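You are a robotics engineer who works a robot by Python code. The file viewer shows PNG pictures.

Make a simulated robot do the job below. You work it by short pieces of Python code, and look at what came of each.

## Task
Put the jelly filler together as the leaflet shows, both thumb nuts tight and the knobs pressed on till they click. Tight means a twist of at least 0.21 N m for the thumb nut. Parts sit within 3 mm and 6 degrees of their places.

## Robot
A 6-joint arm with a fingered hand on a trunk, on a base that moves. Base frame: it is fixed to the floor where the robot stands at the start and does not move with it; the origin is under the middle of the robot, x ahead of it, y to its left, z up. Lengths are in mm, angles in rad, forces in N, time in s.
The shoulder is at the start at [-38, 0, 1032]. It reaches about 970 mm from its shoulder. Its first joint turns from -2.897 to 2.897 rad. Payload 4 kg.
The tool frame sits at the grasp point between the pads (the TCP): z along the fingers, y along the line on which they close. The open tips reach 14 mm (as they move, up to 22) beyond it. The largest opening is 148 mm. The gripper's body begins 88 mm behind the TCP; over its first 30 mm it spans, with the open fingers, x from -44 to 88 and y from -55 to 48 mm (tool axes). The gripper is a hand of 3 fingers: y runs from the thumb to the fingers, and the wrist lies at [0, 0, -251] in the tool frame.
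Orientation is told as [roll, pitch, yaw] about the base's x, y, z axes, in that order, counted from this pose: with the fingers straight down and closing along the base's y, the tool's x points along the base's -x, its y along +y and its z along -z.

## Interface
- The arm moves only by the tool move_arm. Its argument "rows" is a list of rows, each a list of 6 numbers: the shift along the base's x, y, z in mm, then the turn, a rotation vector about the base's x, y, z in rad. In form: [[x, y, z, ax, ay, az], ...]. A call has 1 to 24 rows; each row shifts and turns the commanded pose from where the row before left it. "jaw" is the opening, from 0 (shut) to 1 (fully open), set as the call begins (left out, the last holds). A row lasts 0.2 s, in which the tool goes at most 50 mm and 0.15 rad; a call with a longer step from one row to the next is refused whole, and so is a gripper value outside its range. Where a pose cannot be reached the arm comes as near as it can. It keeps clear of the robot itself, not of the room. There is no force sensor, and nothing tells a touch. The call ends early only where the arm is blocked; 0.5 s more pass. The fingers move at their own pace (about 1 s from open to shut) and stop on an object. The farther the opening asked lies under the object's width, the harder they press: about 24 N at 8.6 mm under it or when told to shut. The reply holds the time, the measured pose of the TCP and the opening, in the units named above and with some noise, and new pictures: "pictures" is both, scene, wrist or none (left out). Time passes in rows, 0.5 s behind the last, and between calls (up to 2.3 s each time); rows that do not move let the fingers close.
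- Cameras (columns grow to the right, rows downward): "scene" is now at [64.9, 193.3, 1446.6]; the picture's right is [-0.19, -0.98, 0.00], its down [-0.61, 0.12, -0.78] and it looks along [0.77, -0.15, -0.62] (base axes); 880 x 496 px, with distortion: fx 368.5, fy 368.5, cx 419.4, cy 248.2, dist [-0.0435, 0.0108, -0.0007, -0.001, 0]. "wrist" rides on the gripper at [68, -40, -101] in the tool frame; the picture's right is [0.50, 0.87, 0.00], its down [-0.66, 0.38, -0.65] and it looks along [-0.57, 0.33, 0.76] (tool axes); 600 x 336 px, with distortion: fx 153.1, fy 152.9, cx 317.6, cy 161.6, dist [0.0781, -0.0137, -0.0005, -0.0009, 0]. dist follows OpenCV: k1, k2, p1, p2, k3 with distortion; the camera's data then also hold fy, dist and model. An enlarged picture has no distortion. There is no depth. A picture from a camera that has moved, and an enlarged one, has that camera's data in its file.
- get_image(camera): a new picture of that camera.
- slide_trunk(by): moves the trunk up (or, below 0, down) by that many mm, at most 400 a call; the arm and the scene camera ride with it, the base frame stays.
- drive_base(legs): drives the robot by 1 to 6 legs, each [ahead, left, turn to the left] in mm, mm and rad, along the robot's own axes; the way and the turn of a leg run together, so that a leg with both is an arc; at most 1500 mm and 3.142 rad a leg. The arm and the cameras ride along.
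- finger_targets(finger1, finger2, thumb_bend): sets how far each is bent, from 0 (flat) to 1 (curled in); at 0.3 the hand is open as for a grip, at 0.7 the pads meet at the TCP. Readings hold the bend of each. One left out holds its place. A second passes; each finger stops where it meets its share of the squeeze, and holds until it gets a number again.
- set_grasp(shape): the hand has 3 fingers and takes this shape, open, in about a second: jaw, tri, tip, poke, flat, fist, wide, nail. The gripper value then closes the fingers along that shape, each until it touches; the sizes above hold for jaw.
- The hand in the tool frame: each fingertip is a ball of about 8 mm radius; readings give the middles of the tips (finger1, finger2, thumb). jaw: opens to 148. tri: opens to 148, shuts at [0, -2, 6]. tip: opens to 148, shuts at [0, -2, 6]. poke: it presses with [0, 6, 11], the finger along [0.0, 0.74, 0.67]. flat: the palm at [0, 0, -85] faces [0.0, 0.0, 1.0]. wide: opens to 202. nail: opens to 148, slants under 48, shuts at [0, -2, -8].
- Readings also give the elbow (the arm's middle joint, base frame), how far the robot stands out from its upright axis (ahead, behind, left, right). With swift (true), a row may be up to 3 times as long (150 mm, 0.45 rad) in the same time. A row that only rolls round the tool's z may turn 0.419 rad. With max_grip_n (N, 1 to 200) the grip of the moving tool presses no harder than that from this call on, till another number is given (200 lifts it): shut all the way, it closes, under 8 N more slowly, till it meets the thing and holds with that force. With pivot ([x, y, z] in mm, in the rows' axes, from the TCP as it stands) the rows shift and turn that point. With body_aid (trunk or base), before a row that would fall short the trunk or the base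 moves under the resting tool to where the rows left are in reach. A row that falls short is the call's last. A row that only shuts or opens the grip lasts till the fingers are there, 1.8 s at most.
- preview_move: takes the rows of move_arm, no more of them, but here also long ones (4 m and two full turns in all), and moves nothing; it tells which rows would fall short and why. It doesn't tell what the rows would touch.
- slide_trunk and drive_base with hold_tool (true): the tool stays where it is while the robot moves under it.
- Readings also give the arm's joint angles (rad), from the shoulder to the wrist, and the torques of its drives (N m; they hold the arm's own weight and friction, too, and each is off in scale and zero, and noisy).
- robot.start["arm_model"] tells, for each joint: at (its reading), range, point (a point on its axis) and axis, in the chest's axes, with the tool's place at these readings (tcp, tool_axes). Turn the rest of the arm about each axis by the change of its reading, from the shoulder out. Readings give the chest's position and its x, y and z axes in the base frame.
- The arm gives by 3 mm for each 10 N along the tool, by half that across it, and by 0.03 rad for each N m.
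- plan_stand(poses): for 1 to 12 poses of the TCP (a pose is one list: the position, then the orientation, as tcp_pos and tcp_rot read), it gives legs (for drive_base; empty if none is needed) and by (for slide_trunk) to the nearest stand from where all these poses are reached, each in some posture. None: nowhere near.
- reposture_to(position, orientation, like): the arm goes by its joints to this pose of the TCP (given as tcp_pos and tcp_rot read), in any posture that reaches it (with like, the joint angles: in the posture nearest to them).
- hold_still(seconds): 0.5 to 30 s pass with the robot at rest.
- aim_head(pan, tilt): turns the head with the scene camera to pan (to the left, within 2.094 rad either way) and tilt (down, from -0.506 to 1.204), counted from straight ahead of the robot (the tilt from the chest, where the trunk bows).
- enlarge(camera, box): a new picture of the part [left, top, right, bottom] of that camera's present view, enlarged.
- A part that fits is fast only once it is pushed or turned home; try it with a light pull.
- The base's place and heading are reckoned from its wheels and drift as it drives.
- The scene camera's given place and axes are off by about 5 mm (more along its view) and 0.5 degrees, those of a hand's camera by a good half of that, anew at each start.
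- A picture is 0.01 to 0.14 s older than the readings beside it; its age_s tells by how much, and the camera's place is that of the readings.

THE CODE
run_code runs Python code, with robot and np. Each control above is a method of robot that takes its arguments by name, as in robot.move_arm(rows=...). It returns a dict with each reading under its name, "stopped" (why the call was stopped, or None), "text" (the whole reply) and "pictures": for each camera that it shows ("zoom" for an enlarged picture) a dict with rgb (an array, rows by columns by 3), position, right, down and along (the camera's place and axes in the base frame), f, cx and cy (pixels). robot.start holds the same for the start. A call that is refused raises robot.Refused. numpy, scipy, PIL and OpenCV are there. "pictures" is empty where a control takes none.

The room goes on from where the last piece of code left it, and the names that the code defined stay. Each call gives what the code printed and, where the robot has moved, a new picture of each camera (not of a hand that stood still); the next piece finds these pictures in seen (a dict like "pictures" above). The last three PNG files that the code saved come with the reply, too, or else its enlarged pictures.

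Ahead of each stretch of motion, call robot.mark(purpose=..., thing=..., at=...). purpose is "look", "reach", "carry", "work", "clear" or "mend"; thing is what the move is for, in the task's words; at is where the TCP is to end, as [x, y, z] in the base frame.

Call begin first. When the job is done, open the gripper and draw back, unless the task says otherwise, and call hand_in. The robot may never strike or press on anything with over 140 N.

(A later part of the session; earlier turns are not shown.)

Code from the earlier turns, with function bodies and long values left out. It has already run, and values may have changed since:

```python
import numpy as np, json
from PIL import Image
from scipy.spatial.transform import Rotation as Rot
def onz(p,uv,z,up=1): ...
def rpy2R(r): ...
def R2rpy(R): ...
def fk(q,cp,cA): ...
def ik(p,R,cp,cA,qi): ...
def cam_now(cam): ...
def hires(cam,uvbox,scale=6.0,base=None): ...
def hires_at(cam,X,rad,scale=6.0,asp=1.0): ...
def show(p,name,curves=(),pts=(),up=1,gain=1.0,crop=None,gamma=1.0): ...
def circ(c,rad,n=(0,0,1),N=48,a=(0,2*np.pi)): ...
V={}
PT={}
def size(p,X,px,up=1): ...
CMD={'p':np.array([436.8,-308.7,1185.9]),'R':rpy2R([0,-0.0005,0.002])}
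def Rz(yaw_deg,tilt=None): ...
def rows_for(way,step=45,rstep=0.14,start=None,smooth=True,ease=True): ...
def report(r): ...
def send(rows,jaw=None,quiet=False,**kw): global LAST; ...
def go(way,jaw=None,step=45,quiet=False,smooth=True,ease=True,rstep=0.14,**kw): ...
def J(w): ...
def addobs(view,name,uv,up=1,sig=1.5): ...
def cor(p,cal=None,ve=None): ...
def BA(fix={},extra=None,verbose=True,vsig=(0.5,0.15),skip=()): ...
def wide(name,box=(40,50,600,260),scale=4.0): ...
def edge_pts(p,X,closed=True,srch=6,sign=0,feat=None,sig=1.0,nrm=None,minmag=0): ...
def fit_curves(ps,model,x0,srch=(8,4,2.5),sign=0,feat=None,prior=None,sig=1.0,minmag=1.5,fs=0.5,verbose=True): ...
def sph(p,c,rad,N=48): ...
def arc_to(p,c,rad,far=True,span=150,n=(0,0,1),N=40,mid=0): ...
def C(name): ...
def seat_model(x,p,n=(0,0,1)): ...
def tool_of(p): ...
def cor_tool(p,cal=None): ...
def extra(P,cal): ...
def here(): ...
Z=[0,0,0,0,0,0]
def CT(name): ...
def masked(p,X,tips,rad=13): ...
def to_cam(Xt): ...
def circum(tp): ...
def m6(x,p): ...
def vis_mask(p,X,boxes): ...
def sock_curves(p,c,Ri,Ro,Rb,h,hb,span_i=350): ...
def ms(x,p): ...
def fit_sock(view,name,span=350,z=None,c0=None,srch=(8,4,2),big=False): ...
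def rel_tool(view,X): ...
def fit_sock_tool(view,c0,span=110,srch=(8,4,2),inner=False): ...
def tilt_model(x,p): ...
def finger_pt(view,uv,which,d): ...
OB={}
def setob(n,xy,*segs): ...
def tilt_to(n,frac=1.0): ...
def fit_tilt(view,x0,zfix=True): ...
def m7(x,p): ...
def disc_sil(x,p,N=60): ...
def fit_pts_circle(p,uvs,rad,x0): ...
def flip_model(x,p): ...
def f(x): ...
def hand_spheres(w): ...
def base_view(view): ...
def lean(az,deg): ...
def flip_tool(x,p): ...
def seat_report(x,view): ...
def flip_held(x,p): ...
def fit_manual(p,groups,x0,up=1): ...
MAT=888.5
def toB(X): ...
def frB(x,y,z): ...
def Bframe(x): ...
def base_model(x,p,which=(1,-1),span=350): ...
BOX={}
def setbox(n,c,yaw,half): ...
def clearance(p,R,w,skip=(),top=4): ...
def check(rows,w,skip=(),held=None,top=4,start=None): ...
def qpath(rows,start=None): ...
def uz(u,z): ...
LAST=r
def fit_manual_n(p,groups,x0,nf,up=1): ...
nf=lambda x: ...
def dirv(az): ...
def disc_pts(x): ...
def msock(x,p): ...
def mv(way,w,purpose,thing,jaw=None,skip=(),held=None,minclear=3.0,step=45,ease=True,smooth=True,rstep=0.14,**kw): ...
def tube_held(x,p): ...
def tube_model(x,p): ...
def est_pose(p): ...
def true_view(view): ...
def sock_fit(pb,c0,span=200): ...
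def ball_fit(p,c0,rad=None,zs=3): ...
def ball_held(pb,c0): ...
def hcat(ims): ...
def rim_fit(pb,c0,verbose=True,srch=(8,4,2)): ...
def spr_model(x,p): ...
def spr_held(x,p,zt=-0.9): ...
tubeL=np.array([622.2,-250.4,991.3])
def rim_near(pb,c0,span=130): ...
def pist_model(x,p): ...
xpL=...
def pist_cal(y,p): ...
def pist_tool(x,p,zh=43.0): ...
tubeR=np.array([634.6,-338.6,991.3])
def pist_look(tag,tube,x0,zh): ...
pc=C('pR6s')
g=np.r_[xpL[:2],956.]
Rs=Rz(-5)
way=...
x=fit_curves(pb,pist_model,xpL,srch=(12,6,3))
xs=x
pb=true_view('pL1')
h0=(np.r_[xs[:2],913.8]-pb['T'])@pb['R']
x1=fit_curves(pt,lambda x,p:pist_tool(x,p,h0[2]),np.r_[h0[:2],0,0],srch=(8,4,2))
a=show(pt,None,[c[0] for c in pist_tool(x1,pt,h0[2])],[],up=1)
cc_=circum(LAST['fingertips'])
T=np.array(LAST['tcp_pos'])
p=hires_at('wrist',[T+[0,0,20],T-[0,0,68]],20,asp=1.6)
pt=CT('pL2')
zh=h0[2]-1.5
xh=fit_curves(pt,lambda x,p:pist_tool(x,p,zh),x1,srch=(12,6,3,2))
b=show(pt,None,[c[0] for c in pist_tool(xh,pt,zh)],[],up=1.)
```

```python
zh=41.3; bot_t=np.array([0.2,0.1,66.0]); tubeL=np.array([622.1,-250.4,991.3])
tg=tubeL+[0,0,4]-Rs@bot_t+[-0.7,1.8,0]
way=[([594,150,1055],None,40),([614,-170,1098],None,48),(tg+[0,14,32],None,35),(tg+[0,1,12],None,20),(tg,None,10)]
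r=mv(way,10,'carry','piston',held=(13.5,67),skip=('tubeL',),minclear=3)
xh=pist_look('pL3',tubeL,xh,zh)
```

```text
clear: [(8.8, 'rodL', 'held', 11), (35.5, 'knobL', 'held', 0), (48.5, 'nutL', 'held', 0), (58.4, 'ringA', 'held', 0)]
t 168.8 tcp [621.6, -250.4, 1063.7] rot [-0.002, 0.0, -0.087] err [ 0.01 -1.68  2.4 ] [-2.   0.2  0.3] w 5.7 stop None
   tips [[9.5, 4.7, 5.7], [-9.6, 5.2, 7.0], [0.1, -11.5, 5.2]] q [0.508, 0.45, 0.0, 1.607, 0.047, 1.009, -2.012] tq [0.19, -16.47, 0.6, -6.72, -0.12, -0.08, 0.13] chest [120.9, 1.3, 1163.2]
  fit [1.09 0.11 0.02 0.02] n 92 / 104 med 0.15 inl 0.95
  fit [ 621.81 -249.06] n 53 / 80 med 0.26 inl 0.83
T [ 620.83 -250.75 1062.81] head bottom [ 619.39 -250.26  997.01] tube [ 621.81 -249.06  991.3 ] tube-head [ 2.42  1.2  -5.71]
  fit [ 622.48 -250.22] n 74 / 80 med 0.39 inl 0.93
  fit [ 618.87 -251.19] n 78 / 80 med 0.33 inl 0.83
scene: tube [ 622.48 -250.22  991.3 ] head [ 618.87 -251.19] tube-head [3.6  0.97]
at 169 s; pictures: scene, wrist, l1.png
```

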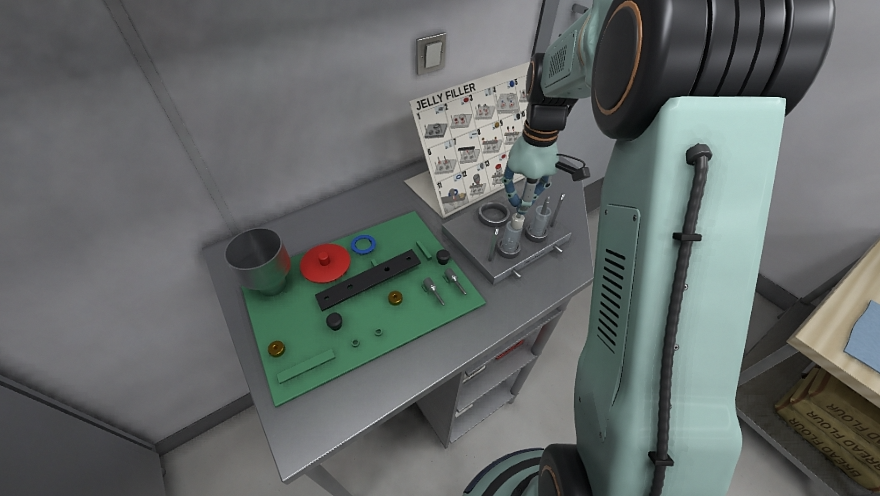

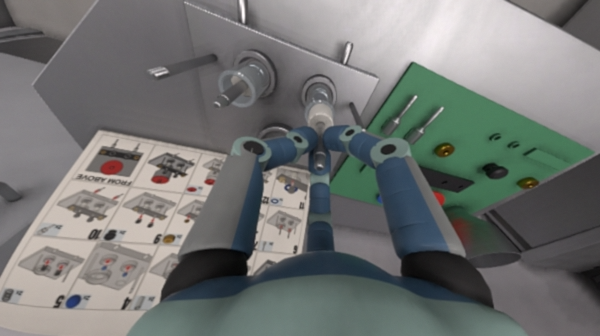

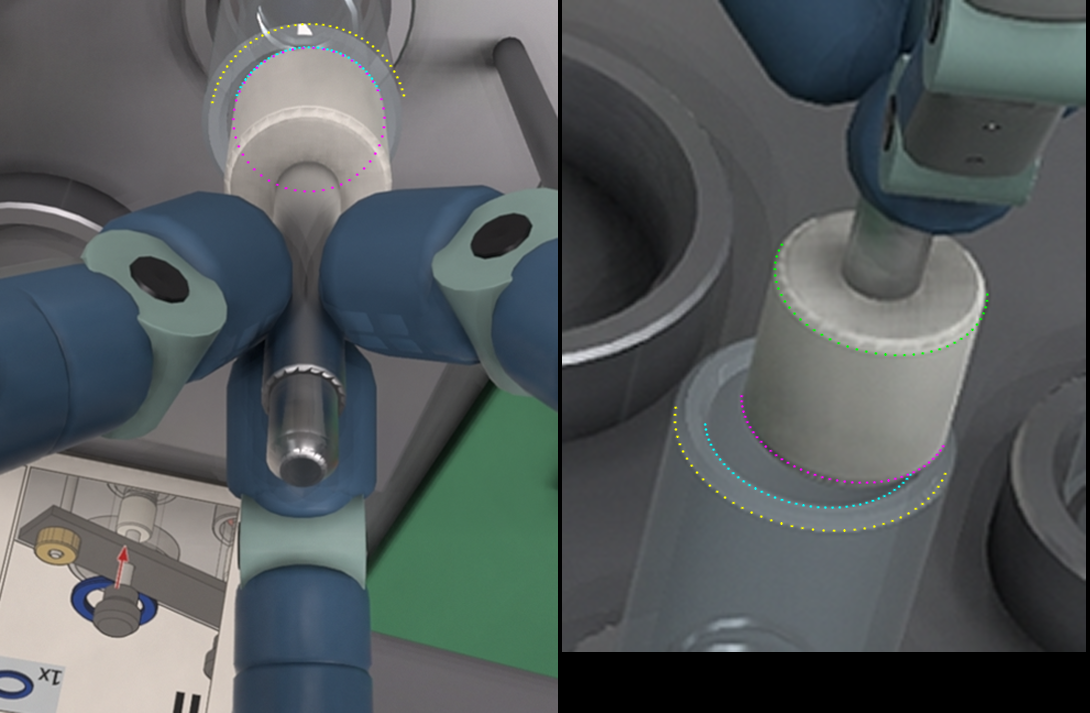

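```python
r=mv([(CMD['p']+[2.6,0.8,-3.0],None,6)],10,'carry','piston',skip=('tubeL',),minclear=3,smooth=False,ease=False)
xh=pist_look('pL4',tubeL,xh,zh)
```

```text
clear: [(44.7, 'rodL', 'f1', 0), (62.2, 'prodR', 'th', 0), (76.2, 'tubeR', 'th', 0), (114.0, 'sockL', 'f1', 0)]
t 169.2 tcp [623.9, -248.6, 1058.8] rot [-0.002, 0.0, -0.087] err [-0.29 -0.68  0.5 ] [-2.   0.2  0.3] w 5.7 stop None
   tips [[9.5, 4.7, 5.7], [-9.6, 5.2, 7.0], [0.1, -11.5, 5.2]] q [0.503, 0.459, 0.0, 1.604, 0.047, 1.004, -2.007] tq [0.48, -17.03, 0.59, -7.18, -0.14, -0.04, 0.1] chest [121.1, 1.2, 1163.2]
  fit [1.08 0.12 0.02 0.02] n 93 / 104 med 0.15 inl 0.91
  fit [ 621.66 -250.03] n 55 / 80 med 0.65 inl 0.64
T [ 623.31 -249.34 1058.72] head bottom [ 621.86 -248.83  992.91] tube [ 621.66 -250.03  991.3 ] tube-head [-0.21 -1.2  -1.61]
  fit [ 622.36 -250.28] n 74 / 80 med 0.47 inl 0.91
  fit [ 622.18 -250.6 ] n 78 / 80 med 0.33 inl 0.85
scene: tube [ 622.36 -250.28  991.3 ] head [ 622.18 -250.6 ] tube-head [0.18 0.31]
at 169 s; pictures: scene, wrist, l1.png
```

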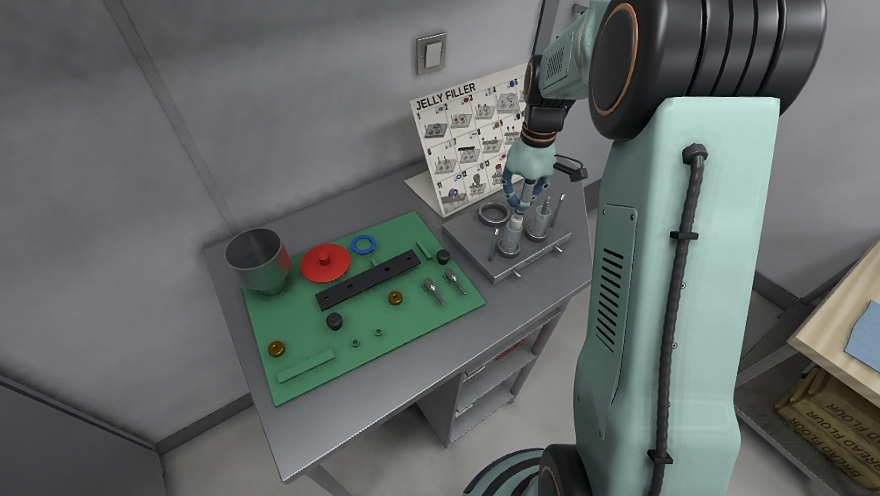

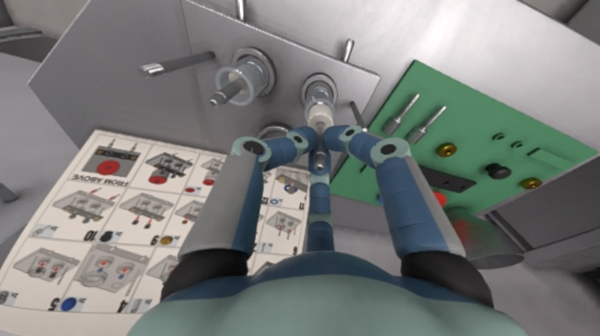

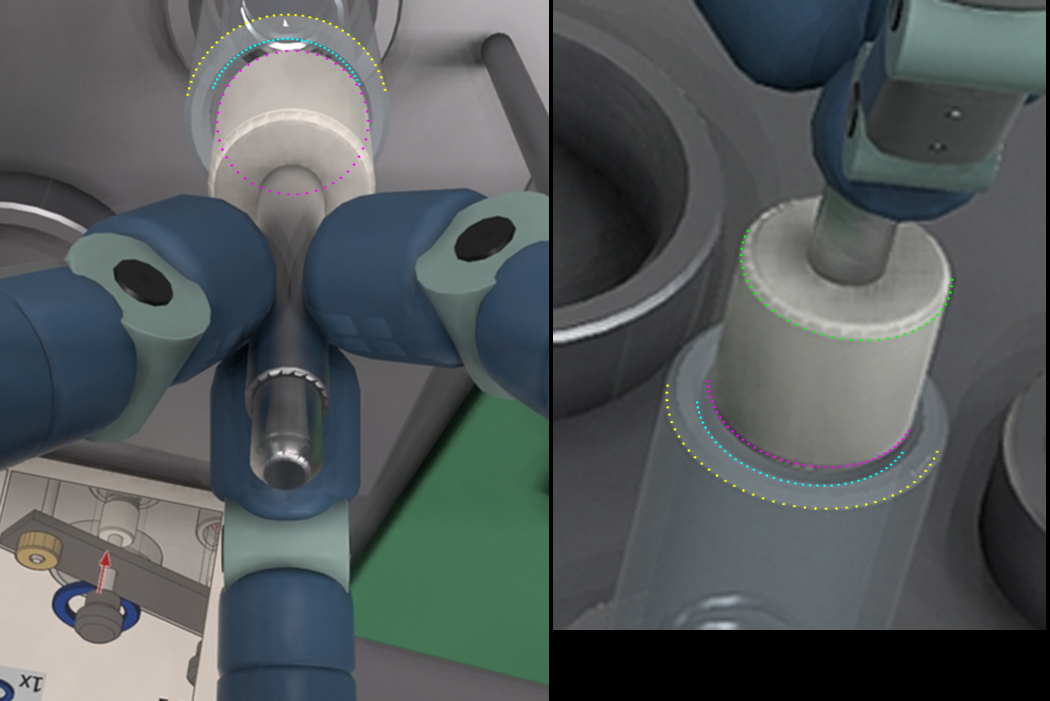

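```python
r=mv([(CMD['p']+[0,-0.3,-10],None,4),(CMD['p']+[-0.5,-0.5,-45],None,9)],10,'carry','piston',skip=('tubeL',),minclear=3,smooth=False,ease=False)
xh=pist_look('pL5',tubeL,xh,zh)
```

```text
clear: [(25.5, 'rodL', 'f1', 6), (33.7, 'prodR', 'th', 6), (50.1, 'tubeR', 'th', 6), (69.0, 'sockL', 'f1', 6)]
t 171.0 tcp [624.1, -248.3, 1013.6] rot [-0.002, 0.0, -0.087] err [0.41 0.12 0.3 ] [-2.   0.2  0.3] w 5.8 stop None
   tips [[9.5, 4.7, 5.7], [-9.6, 5.2, 7.0], [0.1, -11.5, 5.2]] q [0.497, 0.518, 0.0, 1.648, 0.051, 0.899, -2.009] tq [0.46, -17.76, 0.46, -6.59, -0.06, -0.06, 0.05] chest [120.9, 1.3, 1163.2]
  fit [0.52 0.18 0.01 0.01] n 62 / 104 med 0.35 inl 0.79
  fit [ 622.36 -249.48] n 57 / 80 med 0.4 inl 0.86
T [ 623.99 -248.49 1013.31] head bottom [ 623.32 -248.26  947.51] tube [ 622.36 -249.48  991.3 ] tube-head [-0.97 -1.22 43.79]
  fit [ 622.25 -249.78] n 74 / 80 med 0.48 inl 0.74
  fit [ 622.69 -249.44] n 63 / 80 med 0.39 inl 0.81
scene: tube [ 622.25 -249.78  991.3 ] head [ 622.69 -249.44] tube-head [-0.44 -0.34]
at 171 s; pictures: scene, wrist, l1.png
```

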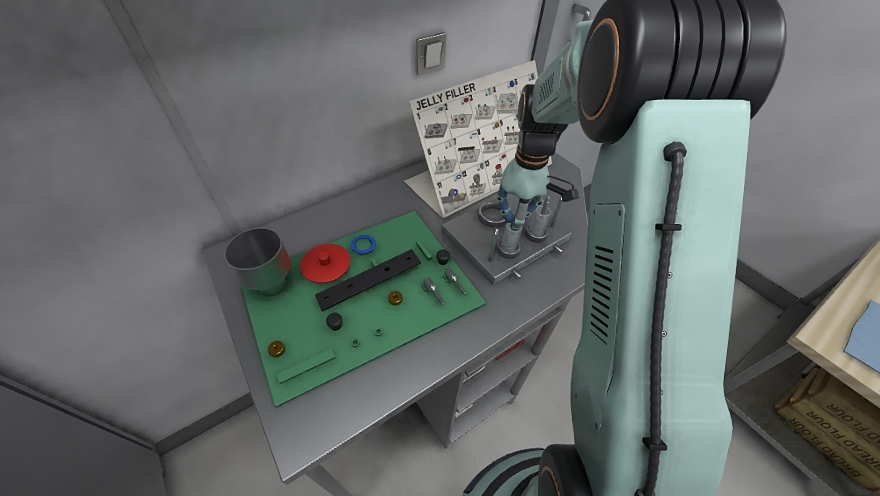

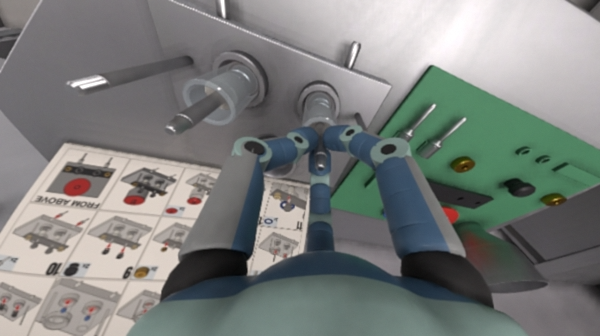

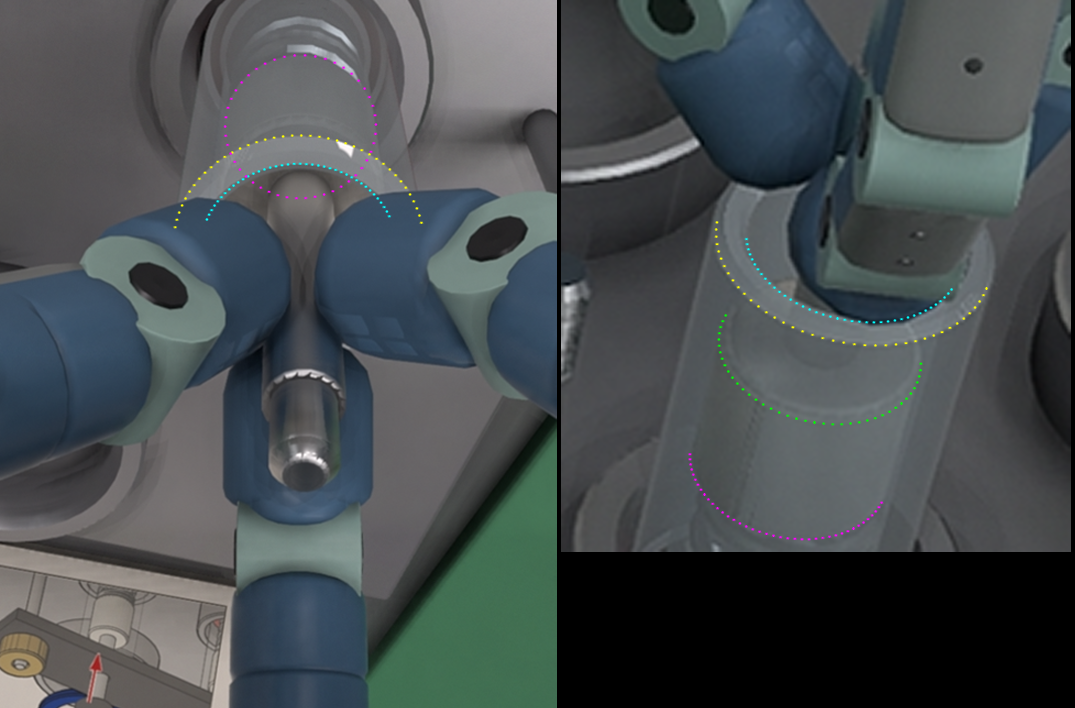

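```python
robot.mark(purpose='clear',thing='piston',at=list(map(float,CMD['p'])))
r=send([Z],jaw=J(30),pictures='none')
setob('prodL',tubeL,(5,960,1034))
p=hires_at('scene',[PT['brBL'],PT['brFL'],PT['brFR'],PT['brBR']],28); V['s_br']=p; pc=C('s_br')
show(pc,'l1.png',[],[PT[k] for k in ('h1','h2','h3','h4','brBL','brFL','brFR','brBR')],up=1.6,gain=1.7,gamma=0.8)
print(p['rgb'].shape)
p=hires_at('wrist',[[622,-250,1033],[634,-339,1033],[642,-393,1017],[634,-339,930]],20); V['w_rods']=p; show(p,'l2.png')
p=wide('w_leaf',(0,140,330,336),4.0); Image.fromarray(p['rgb'][::-1,::-1]).save('l3.png')
```

```text
t 172.4 tcp [624.1, -248.3, 1014.0] rot [-0.002, 0.0, -0.087] err [0.41 0.12 0.7 ] [-2.   0.2  0.3] w 29.6 stop None
   tips [[19.6, 11.2, 6.2], [-20.2, 12.8, 6.1], [-0.2, -23.2, 5.8]] q [0.497, 0.518, 0.0, 1.648, 0.051, 0.899, -2.007] tq [0.43, -16.82, 0.62, -6.4, -0.07, 0.0, 0.08] chest [120.9, 1.3, 1163.2]
(525, 794, 3)
at 172 s; pictures: scene, wrist, l1.png, l2.png, l3.png
```

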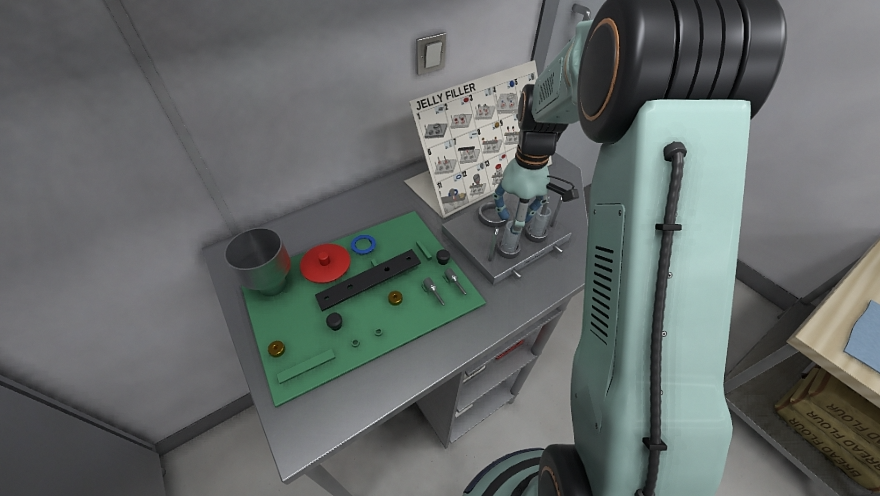

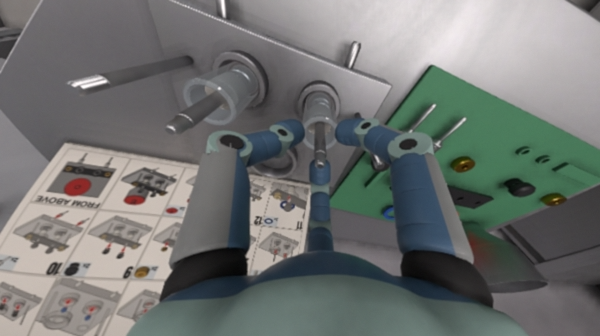

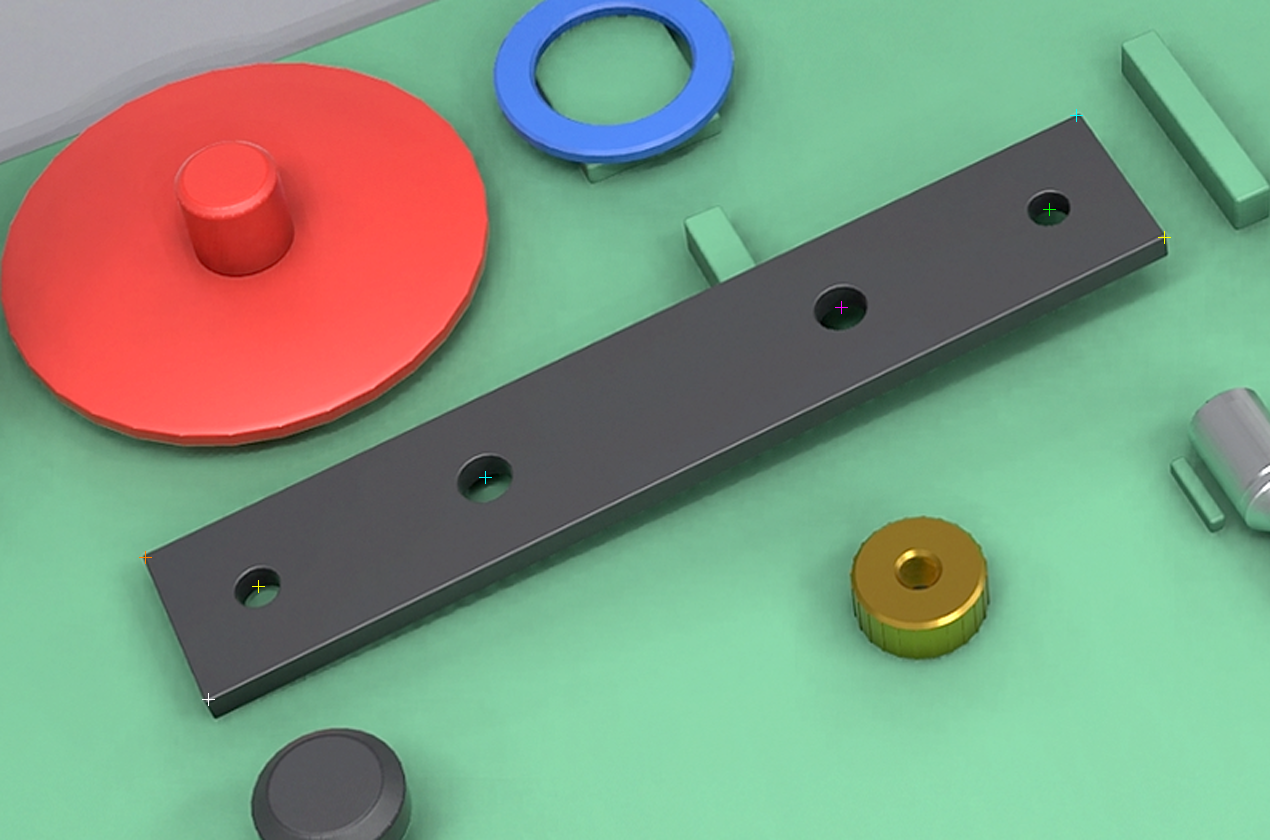

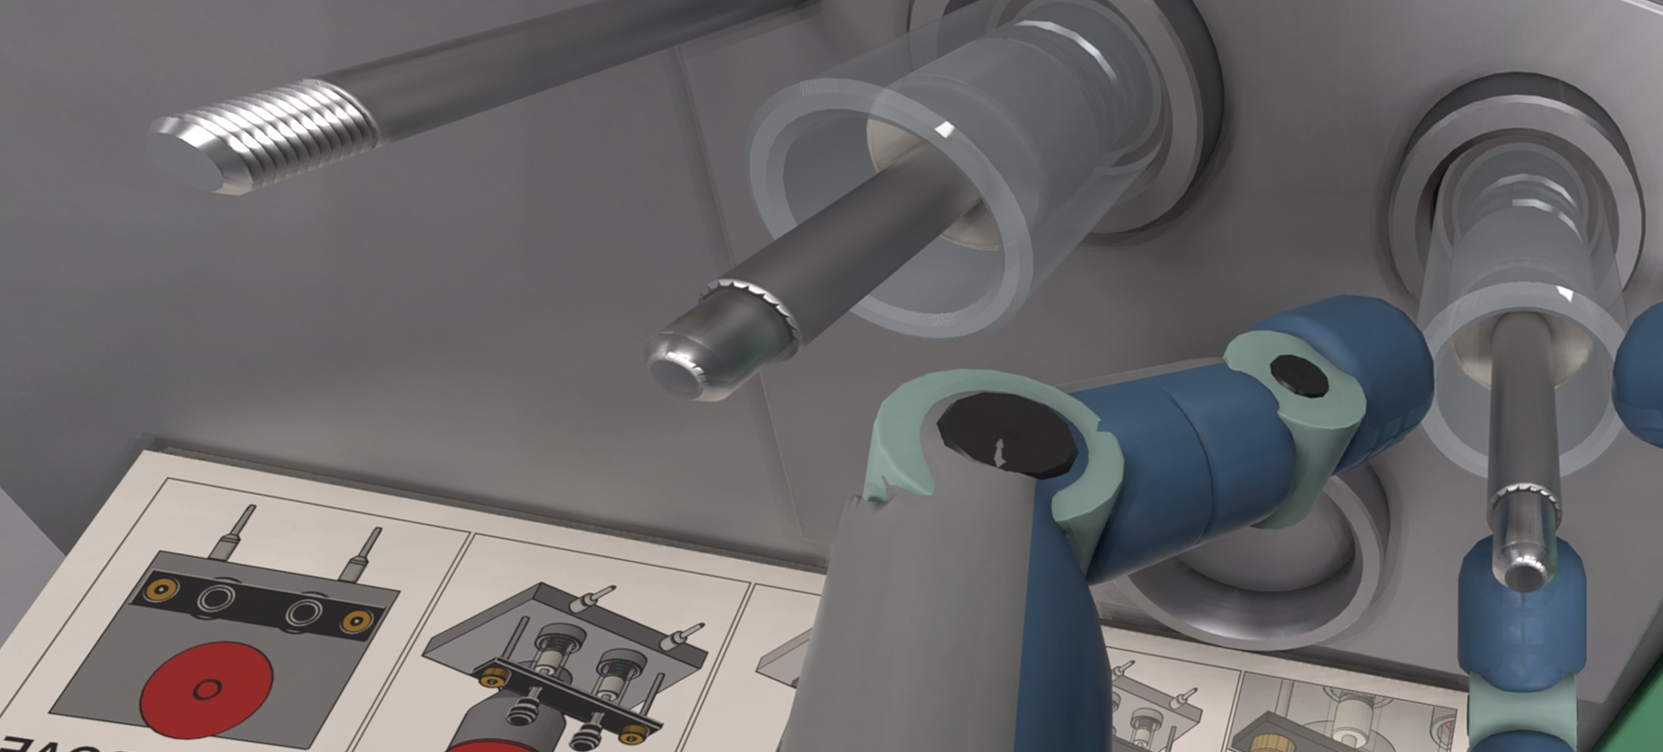

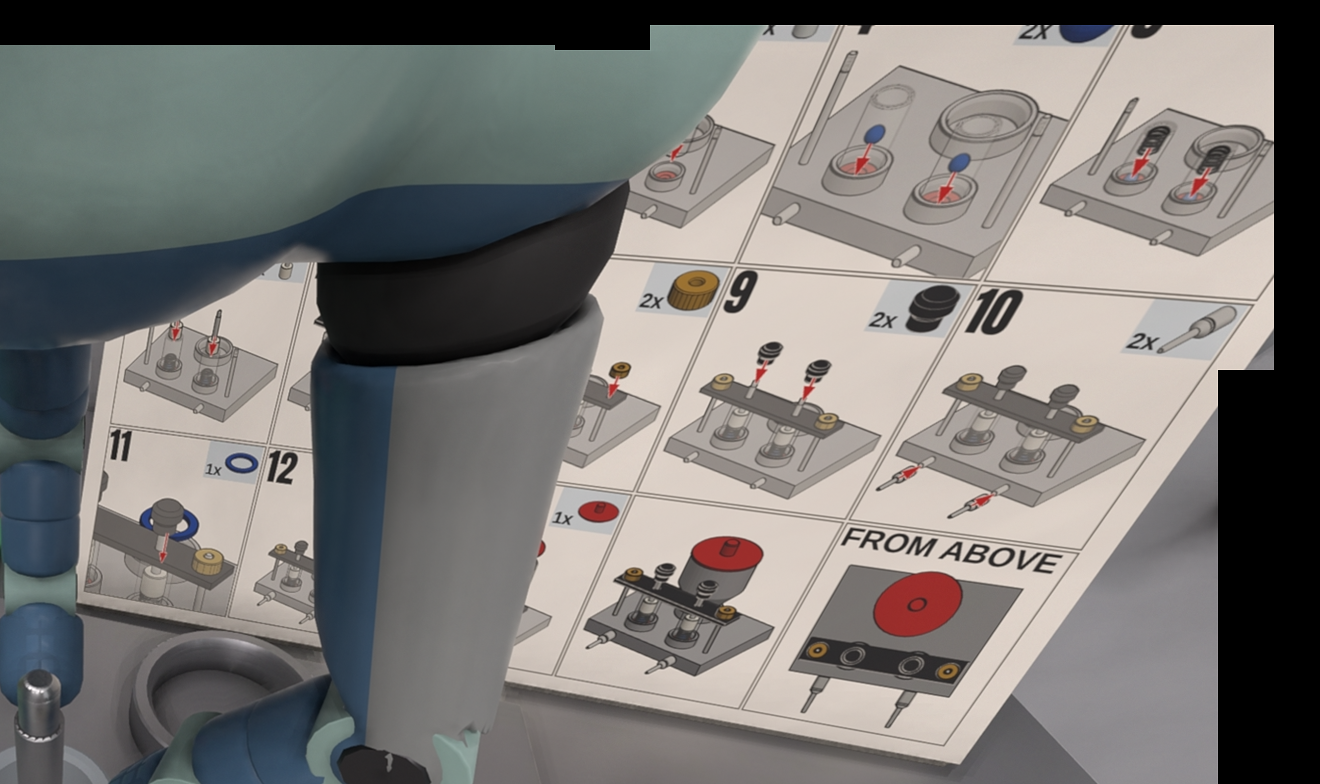

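```python
pc=C('s_br')
def br_frame(x):
    """x: centre of top face (3), yaw (az of long axis), pitch, roll"""
    Rb=Rot.from_euler('ZYX',x[3:6]).as_matrix(); return np.array(x[:3]),Rb
def line(a,b,N=30,t0=0.03,t1=0.97): return a+np.linspace(t0,t1,N)[:,None]*(b-a)
def br_model(x,p):
    c,Rb=br_frame(x); L,W,H,r1,r2,s1,s2=x[6:13]; P=lambda u,v,w: c+Rb@np.array([u,v,w])
    o={'closed':False}; out=[]
    out.append((line(P(-L/2,-W/2,-0.3),P(L/2,-W/2,-0.3),60),o))   # back edge (local -y = +x base)
    out.append((line(P(-L/2,W/2,-H+0.3),P(L/2,W/2,-H+0.3),60),o))
    out.append((line(P(L/2,-W/2,-0.3),P(L/2,W/2,-0.3),20),o)); out.append((line(P(-L/2,-W/2,-0.3),P(-L/2,W/2,-0.3),20),o))
    for u,rr in ((s1,r1),(s2,r2),(-s2,r2),(-s1,r1)): out.append((circ(P(u,0,0),rr,Rb[:,2],N=32),{}))
    return out
x0=np.r_[688,71.7,907.3,np.radians(93.45),np.radians(4.7),0,240,42,8,5.5,6.5,100,45]
xbr=fit_curves(pc,br_model,x0,srch=(5,3,2),prior=lambda y:[(y[5])*300,(y[11]-100)*3,(y[12]-45)*3,(y[2]-np.sin(y[4])*y[6]/2-y[8]*np.cos(y[4])-MAT)*2],fs=1.0)
print(np.degrees(xbr[3:6]))
show(pc,'l1.png',[c[0] for c in br_model(xbr,pc)],[],up=1.6,gain=1.7,gamma=0.8)
for z in (898.5,900.5,902):
    print(z,[onz(pc,(np.array(uv)+0.5)/1.6-0.5,z) for uv in ((685,217),(720,207),(1122,42),(1155,31),(1268,190),(1233,204))])
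print([onz(pc,(np.array(uv)+0.5)/1.6-0.5,MAT) for uv in ((686,247),(1122,70),(1237,229))])
```

```text
  fit [688.98  71.77 905.89   1.63   0.08   0.   240.84  44.33   7.33   5.03   6.23 100.33  45.16] n 269 / 288 med 0.11 inl 0.99
[93.56  4.77  0.03]
898.5 [array([742.34,  48.11, 898.5 ]), array([741.69,  39.29, 898.5 ]), array([749.34, -72.17, 898.5 ]), array([749.21, -81.36, 898.5 ]), array([689.76, -84.04, 898.5 ]), array([689.4 , -74.34, 898.5 ])]
900.5 [array([740.71,  48.49, 900.5 ]), array([740.05,  39.7 , 900.5 ]), array([747.69, -71.43, 900.5 ]), array([747.55, -80.59, 900.5 ]), array([688.28, -83.26, 900.5 ]), array([687.92, -73.59, 900.5 ])]
902 [array([739.48,  48.78, 902.  ]), array([738.83,  40.01, 902.  ]), array([746.45, -70.87, 902.  ]), array([746.31, -80.01, 902.  ]), array([687.17, -82.68, 902.  ]), array([686.82, -73.03, 902.  ])]
[array([741.44,  49.25, 888.5 ]), array([748.83, -71.85, 888.5 ]), array([689.17, -75.5 , 888.5 ])]
at 172 s; pictures: l1.png
```

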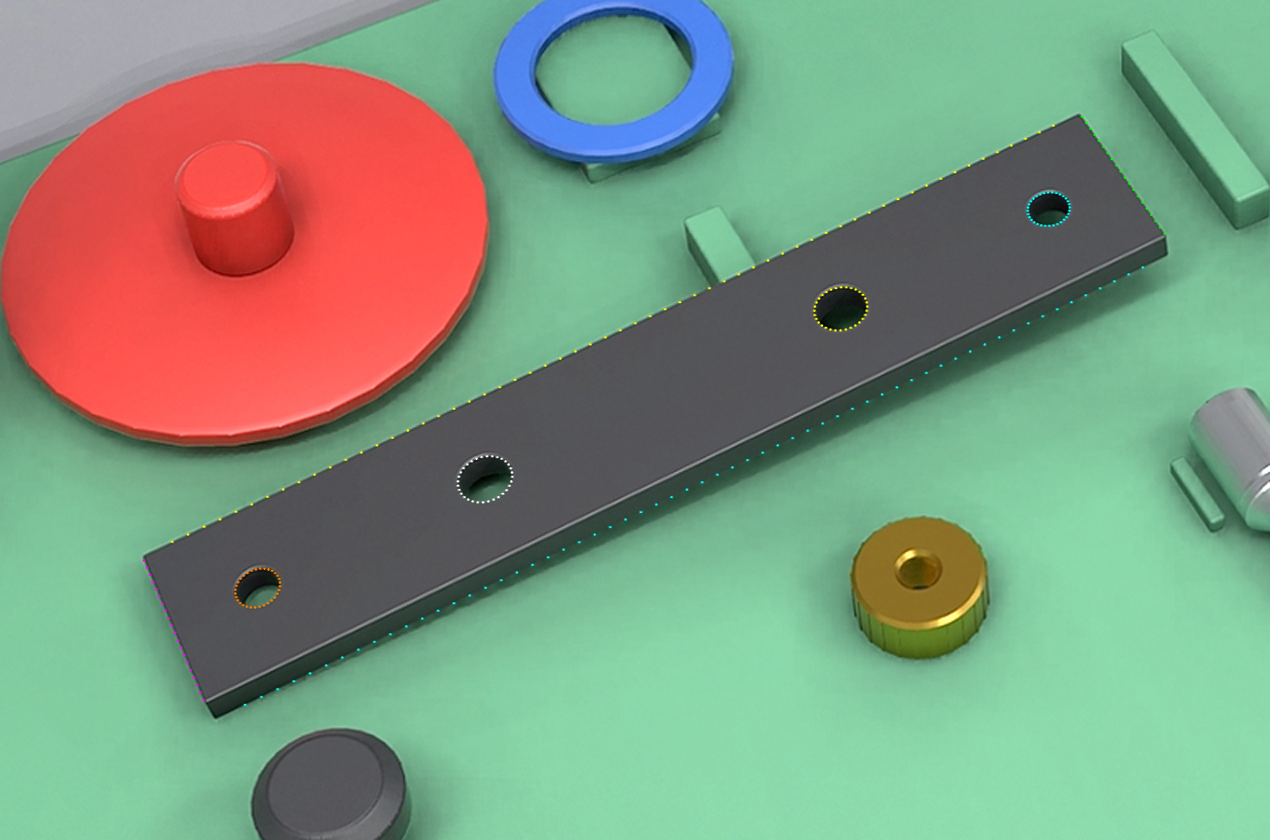

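```python
cb,Rb=br_frame(np.r_[688.6,71.9,906.6,xbr[3],xbr[4],0])
Rg=np.c_[Rb[:,0],-Rb[:,1],-Rb[:,2]]
g=cb+Rb@np.array([-20,-9.2,0.7]); ax=Rb[:,2]
BOX['gbar']=(np.array([711,42.7,894.]),Rot.from_euler('z',3,degrees=True).as_matrix(),np.array([30,5,5.5]))
BOX['gbar2']=(np.array([719,-78,894.]),Rot.from_euler('z',3,degrees=True).as_matrix(),np.array([30,5,5.5]))
BOX['bridge']=(cb-Rb[:,2]*4,Rb,np.array([120,22,4.]))
setob('lid',[778.5,146.7],(56,888,898),(35,888,903),(11,888,925)); setob('nutR',[621.1,36.9],(15,888,903)); setob('knobR',[672.9,-105.5],(15.5,888,916)); setob('knobL',[615,171.7],(15.5,888,916))
for w in (76,70,57): print(w,clearance(g,Rg,w,top=5))
way=[(CMD['p']+[0,0,42],None,25),([645,-170,1056],Rz(-25),45),(g+ax*85+[-6,-22,0],Rg,45),(g+ax*32+[0,1,0],Rg,25)]
rows=rows_for(way); print(len(rows),np.round(qpath(rows)[[0,-1]],2))
w_=lambda i: 30 if i<3 else 72
check(rows,w_)
robot.mark(purpose='reach',thing='bridge',at=list(map(float,way[-1][0])))
r=send(rows,jaw=J(72),pictures='none') if check(rows,72)>3 else None
```

```text
76 [(1.6, 'bridge', 'f1'), (2.8, 'mat', 'f1'), (6.3, 'table', 'f1'), (8.4, 'nutR', 'th'), (10.7, 'lid', 'f1')]
70 [(0.1, 'bridge', 'f1'), (3.0, 'mat', 'f1'), (6.5, 'table', 'f1'), (11.0, 'nutR', 'th'), (12.4, 'lid', 'f1')]
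57 [(-3.1, 'bridge', 'f2'), (3.4, 'mat', 'f1'), (6.9, 'table', 'f1'), (9.6, 'gbar', 'f2'), (15.4, 'lid', 'f1')]
16 [[ 0.5   0.5   1.63  0.05  0.93 -2.01  0.  ]
 [-0.14  0.66  1.61 -0.13  0.79  0.17  0.  ]]
clear: [(2.1, 'prodL', 'th', 2), (11.0, 'tubeL', 'th', 0), (19.5, 'rodL', 'th', 5), (20.2, 'bridge', 'f1', 15)]
clear: [(6.6, 'prodL', 'th', 3), (19.5, 'rodL', 'th', 5), (20.2, 'bridge', 'f1', 15), (23.0, 'tubeL', 'th', 0)]
t 176.1 tcp [699.2, 54.8, 941.0] rot [-0.001, -0.089, -1.507] err [ 0.35 -1.49  0.15] [-5.8  0.6  1.5] w 71.5 stop None
   tips [[37.6, 21.9, 6.2], [-37.9, 22.1, 7.0], [-0.2, -43.5, 6.6]] q [-0.136, 0.663, 0.0, 1.614, -0.141, 0.791, 0.173] tq [0.04, -18.61, 0.8, -6.15, -0.02, -0.04, 0.02] chest [120.8, 1.3, 1163.2]
at 176 s; pictures: scene, wrist
```

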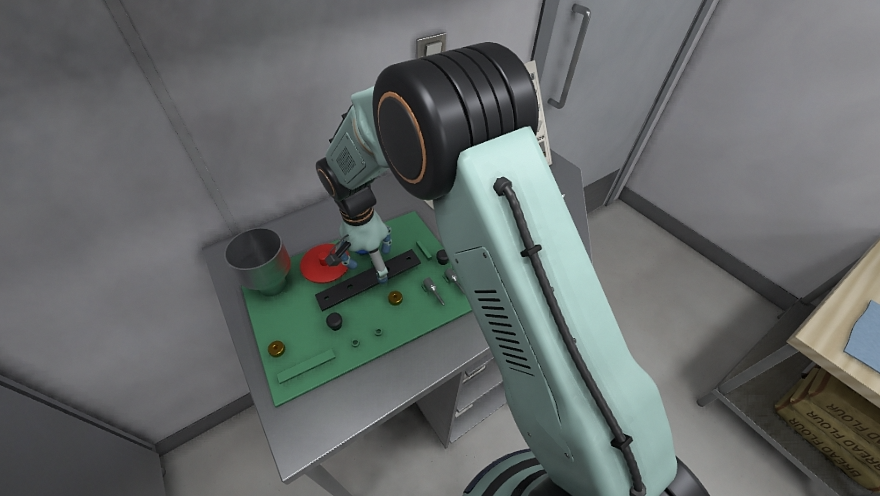

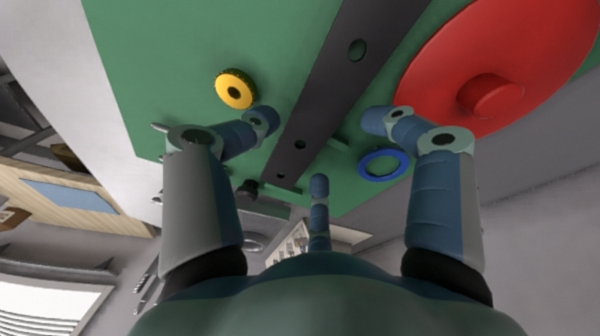

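```python
p=wide('br0',(235,0,445,200),5.0); pb=true_view('br0'); print(pb['T'])
HS=[100.2,45.1,-45.1,-100.2]; HR=[5.03,6.23,6.23,5.03]
def br_w(x,p,holes=(1,2,3),front=((-118,-75),(0,70)),back=((-95,-40),(-15,70)),W=44.0):
    c,Rb=br_frame(x); P=lambda u,v,w: c+Rb@np.array([u,v,w]); o={'closed':False}; out=[]
    for a,b in back: out.append((line(P(a,-W/2,-0.3),P(b,-W/2,-0.3),30),o))
    for a,b in front: out.append((line(P(a,W/2,-0.3),P(b,W/2,-0.3),30),o))
    for k in holes: out.append((circ(P(HS[k],0,0),HR[k],Rb[:,2],N=32),{}))
    return out
x0=np.r_[cb,xbr[3],xbr[4],0]
show(pb,'l1.png',[c[0] for c in br_w(x0,pb)],[],up=1,gain=1.6,gamma=0.8)
```

```text
[698.78  54.65 940.61]
at 176 s; pictures: l1.png
```

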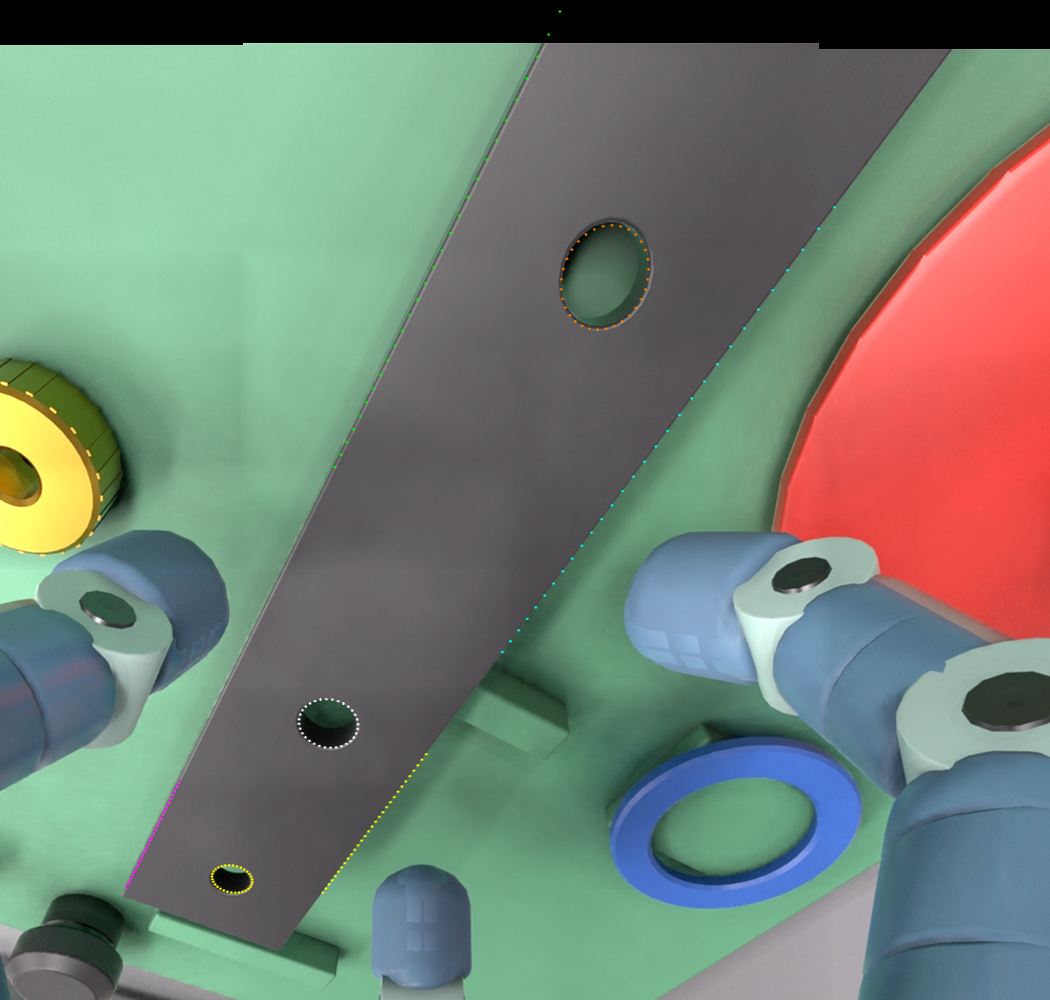

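```python
def br_w2(x,p): return br_w(x,p,front=((-118,-75),(-70,60)),back=((-112,-45),(-15,62)))
x=fit_curves(pb,br_w2,x0,srch=(6,3,2),prior=lambda y:[y[5]*200,(y[4]-xbr[4])*200]); print(np.degrees(x[3:6]))
c1,R1=br_frame(x); rel=(c1-pb['T'])@pb['R']; print('bridge centre in tool',rel,'rot',np.degrees(Rot.from_matrix(pb['R'].T@np.c_[R1[:,0],-R1[:,1],-R1[:,2]]).as_rotvec()))
```

```text
fit [688.21  72.26 907.26   1.63   0.08  -0.  ] n 207 / 216 med 0.37 inl 0.9
[93.4   4.84 -0.27]
bridge centre in tool [21.17 -9.4  31.6 ] rot [-0.27  0.28  0.27]
at 176 s; pictures: none, as the robot has not moved
```

```python
d=pb['R']@np.array([0.5,0.3,31.2])
r=mv([(CMD['p']+d,None,12)],76,'reach','bridge',jaw=76,skip=('bridge',),minclear=1.5)
p=wide('br1',(235,0,445,200),5.0); pt=CT('br1')
def to_tool_x(c,Rb_): return np.r_[c,Rot.from_matrix(Rb_).as_rotvec()]
F0=np.diag([1.,-1,-1])
def br_t(x,p,holes=(1,2,3),front=((-118,-75),(-5,55)),back=((-112,-75),(30,58)),W=44.0):
    c=np.array(x[:3]); Rb=Rot.from_rotvec(x[3:6]).as_matrix()@F0; P=lambda u,v,w: c+Rb@np.array([u,v,w]); o={'closed':False}; out=[]
    for a,b in back: out.append((line(P(a,-W/2,-0.3),P(b,-W/2,-0.3),30),o))
    for a,b in front: out.append((line(P(a,W/2,-0.3),P(b,W/2,-0.3),30),o))
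    for k in holes: out.append((circ(P(HS[k],0,0),HR[k],Rb[:,2],N=32),{}))
    return out
xt=fit_curves(pt,br_t,[20.7,-9.7,0.4,0,0,0],srch=(12,6,3,2),prior=lambda y:[y[3]*200]); print(np.degrees(xt[3:]))
show(pt,'l1.png',[c[0] for c in br_t(xt,pt)],[],up=1,gain=1.6,gamma=0.8)
```

```text
clear: [(3.5, 'mat', 'f1', 2), (7.0, 'table', 'f1', 2), (9.4, 'nutR', 'th', 2), (10.2, 'lid', 'f1', 2)]
t 177.1 tcp [697.9, 53.1, 909.0] rot [-0.001, -0.089, -1.507] err [-1.38 -0.93 -0.73] [-5.8  0.6  1.5] w 75.4 stop None
   tips [[39.8, 23.3, 6.4], [-40.4, 22.8, 5.7], [-0.8, -45.9, 5.7]] q [-0.131, 0.716, 0.0, 1.621, -0.15, 0.731, 0.182] tq [-0.08, -19.47, 0.78, -5.75, -0.11, -0.07, 0.05] chest [120.9, 1.3, 1163.2]
  fit [20.29 -8.56  0.57  0.01  0.    0.01] n 159 / 216 med 0.15 inl 0.86
[0.33 0.09 0.32]
at 177 s; pictures: scene, wrist, l1.png
```

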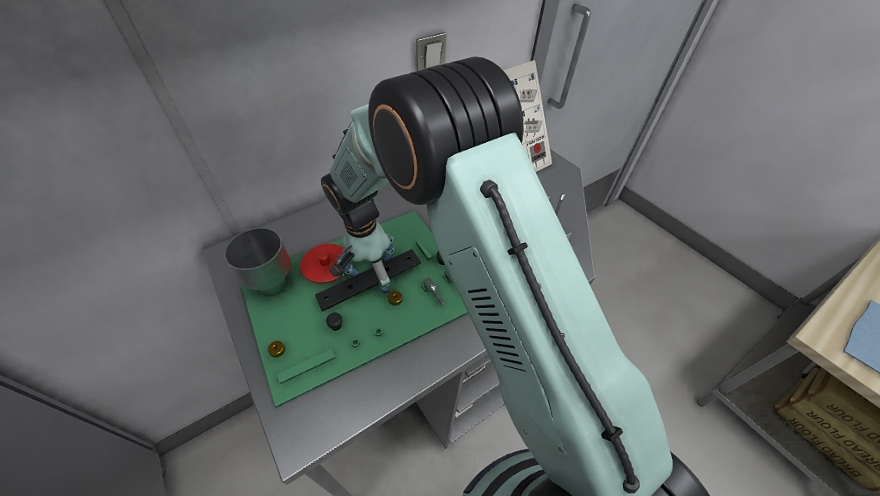

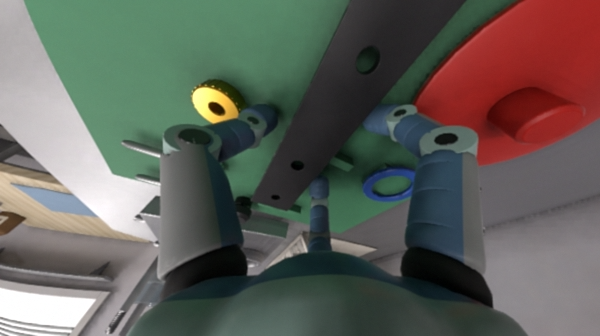

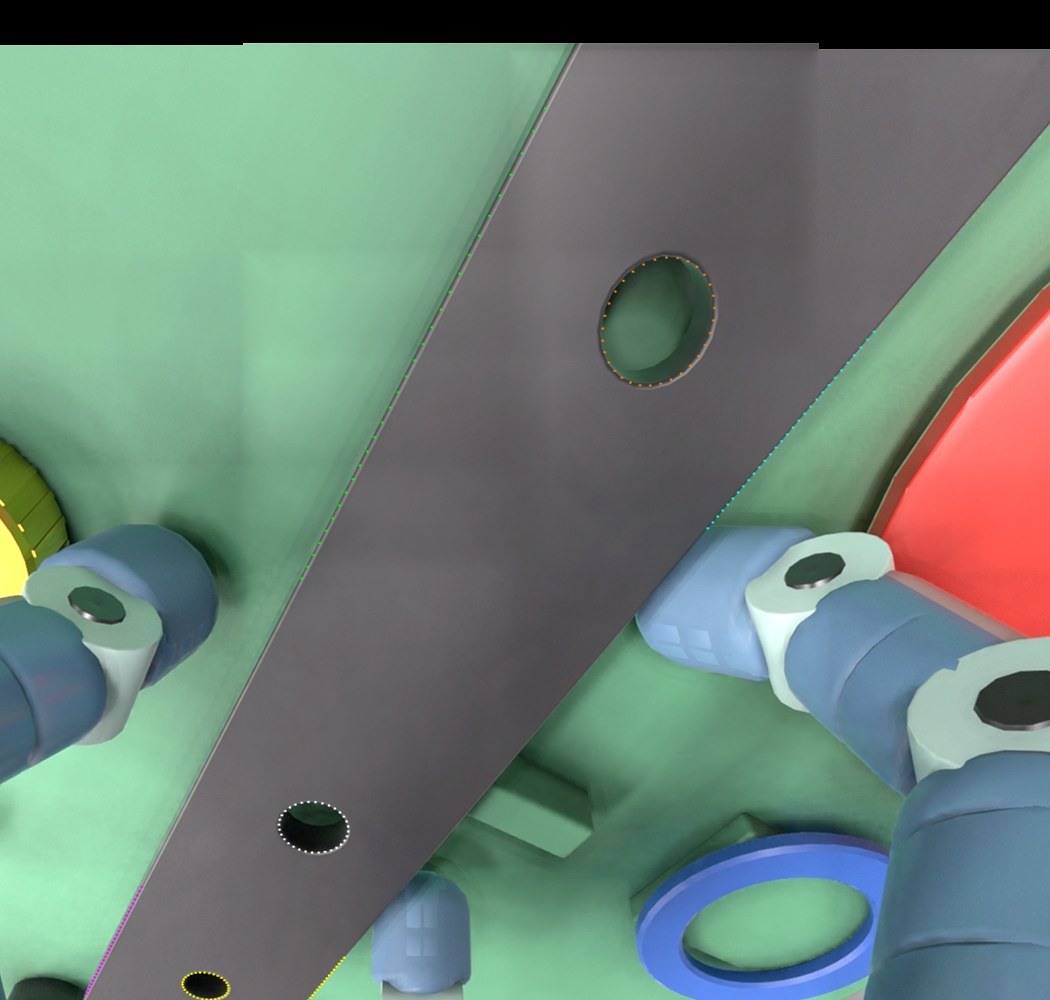

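```python
r=send([Z],jaw=J(44),pictures='none',max_grip_n=16); print(circum(LAST['fingertips']))
def br_look(tag,x0,name='l1.png',srch=(14,7,3,2)):
    p=wide(tag,(235,0,445,215),5.0); pt=CT(tag)
    x=fit_curves(pt,br_t,x0,srch=srch); print('bridge in tool',x[:3],'deg',np.degrees(x[3:]))
    if name: show(pt,name,[c[0] for c in br_t(x,pt)],[],up=0.8,gain=1.6,gamma=0.8)
    return x
xt=br_look('br2',xt)
```

```text
t 178.2 tcp [698.0, 52.9, 908.9] rot [0.001, -0.089, -1.507] err [-1.28 -1.13 -0.83] [-5.7 -1.4  1.7] w 52.9 stop None
   tips [[19.6, 17.1, 3.2], [-20.9, 16.7, 3.5], [0.4, -37.0, 5.6]] q [-0.131, 0.716, 0.0, 1.621, -0.15, 0.73, 0.18] tq [-0.3, -19.9, 0.66, -5.97, -0.05, 0.06, 0.04] chest [120.9, 1.3, 1163.2]
(array([-0.42, -6.25]), np.float64(30.759485188509206))
  fit [ 21.45 -10.91  -0.86  -0.03   0.    -0.02] n 202 / 216 med 0.21 inl 0.87
bridge in tool [ 21.45 -10.91  -0.86] deg [-1.93  0.16 -0.87]
at 178 s; pictures: scene, wrist, l1.png
```

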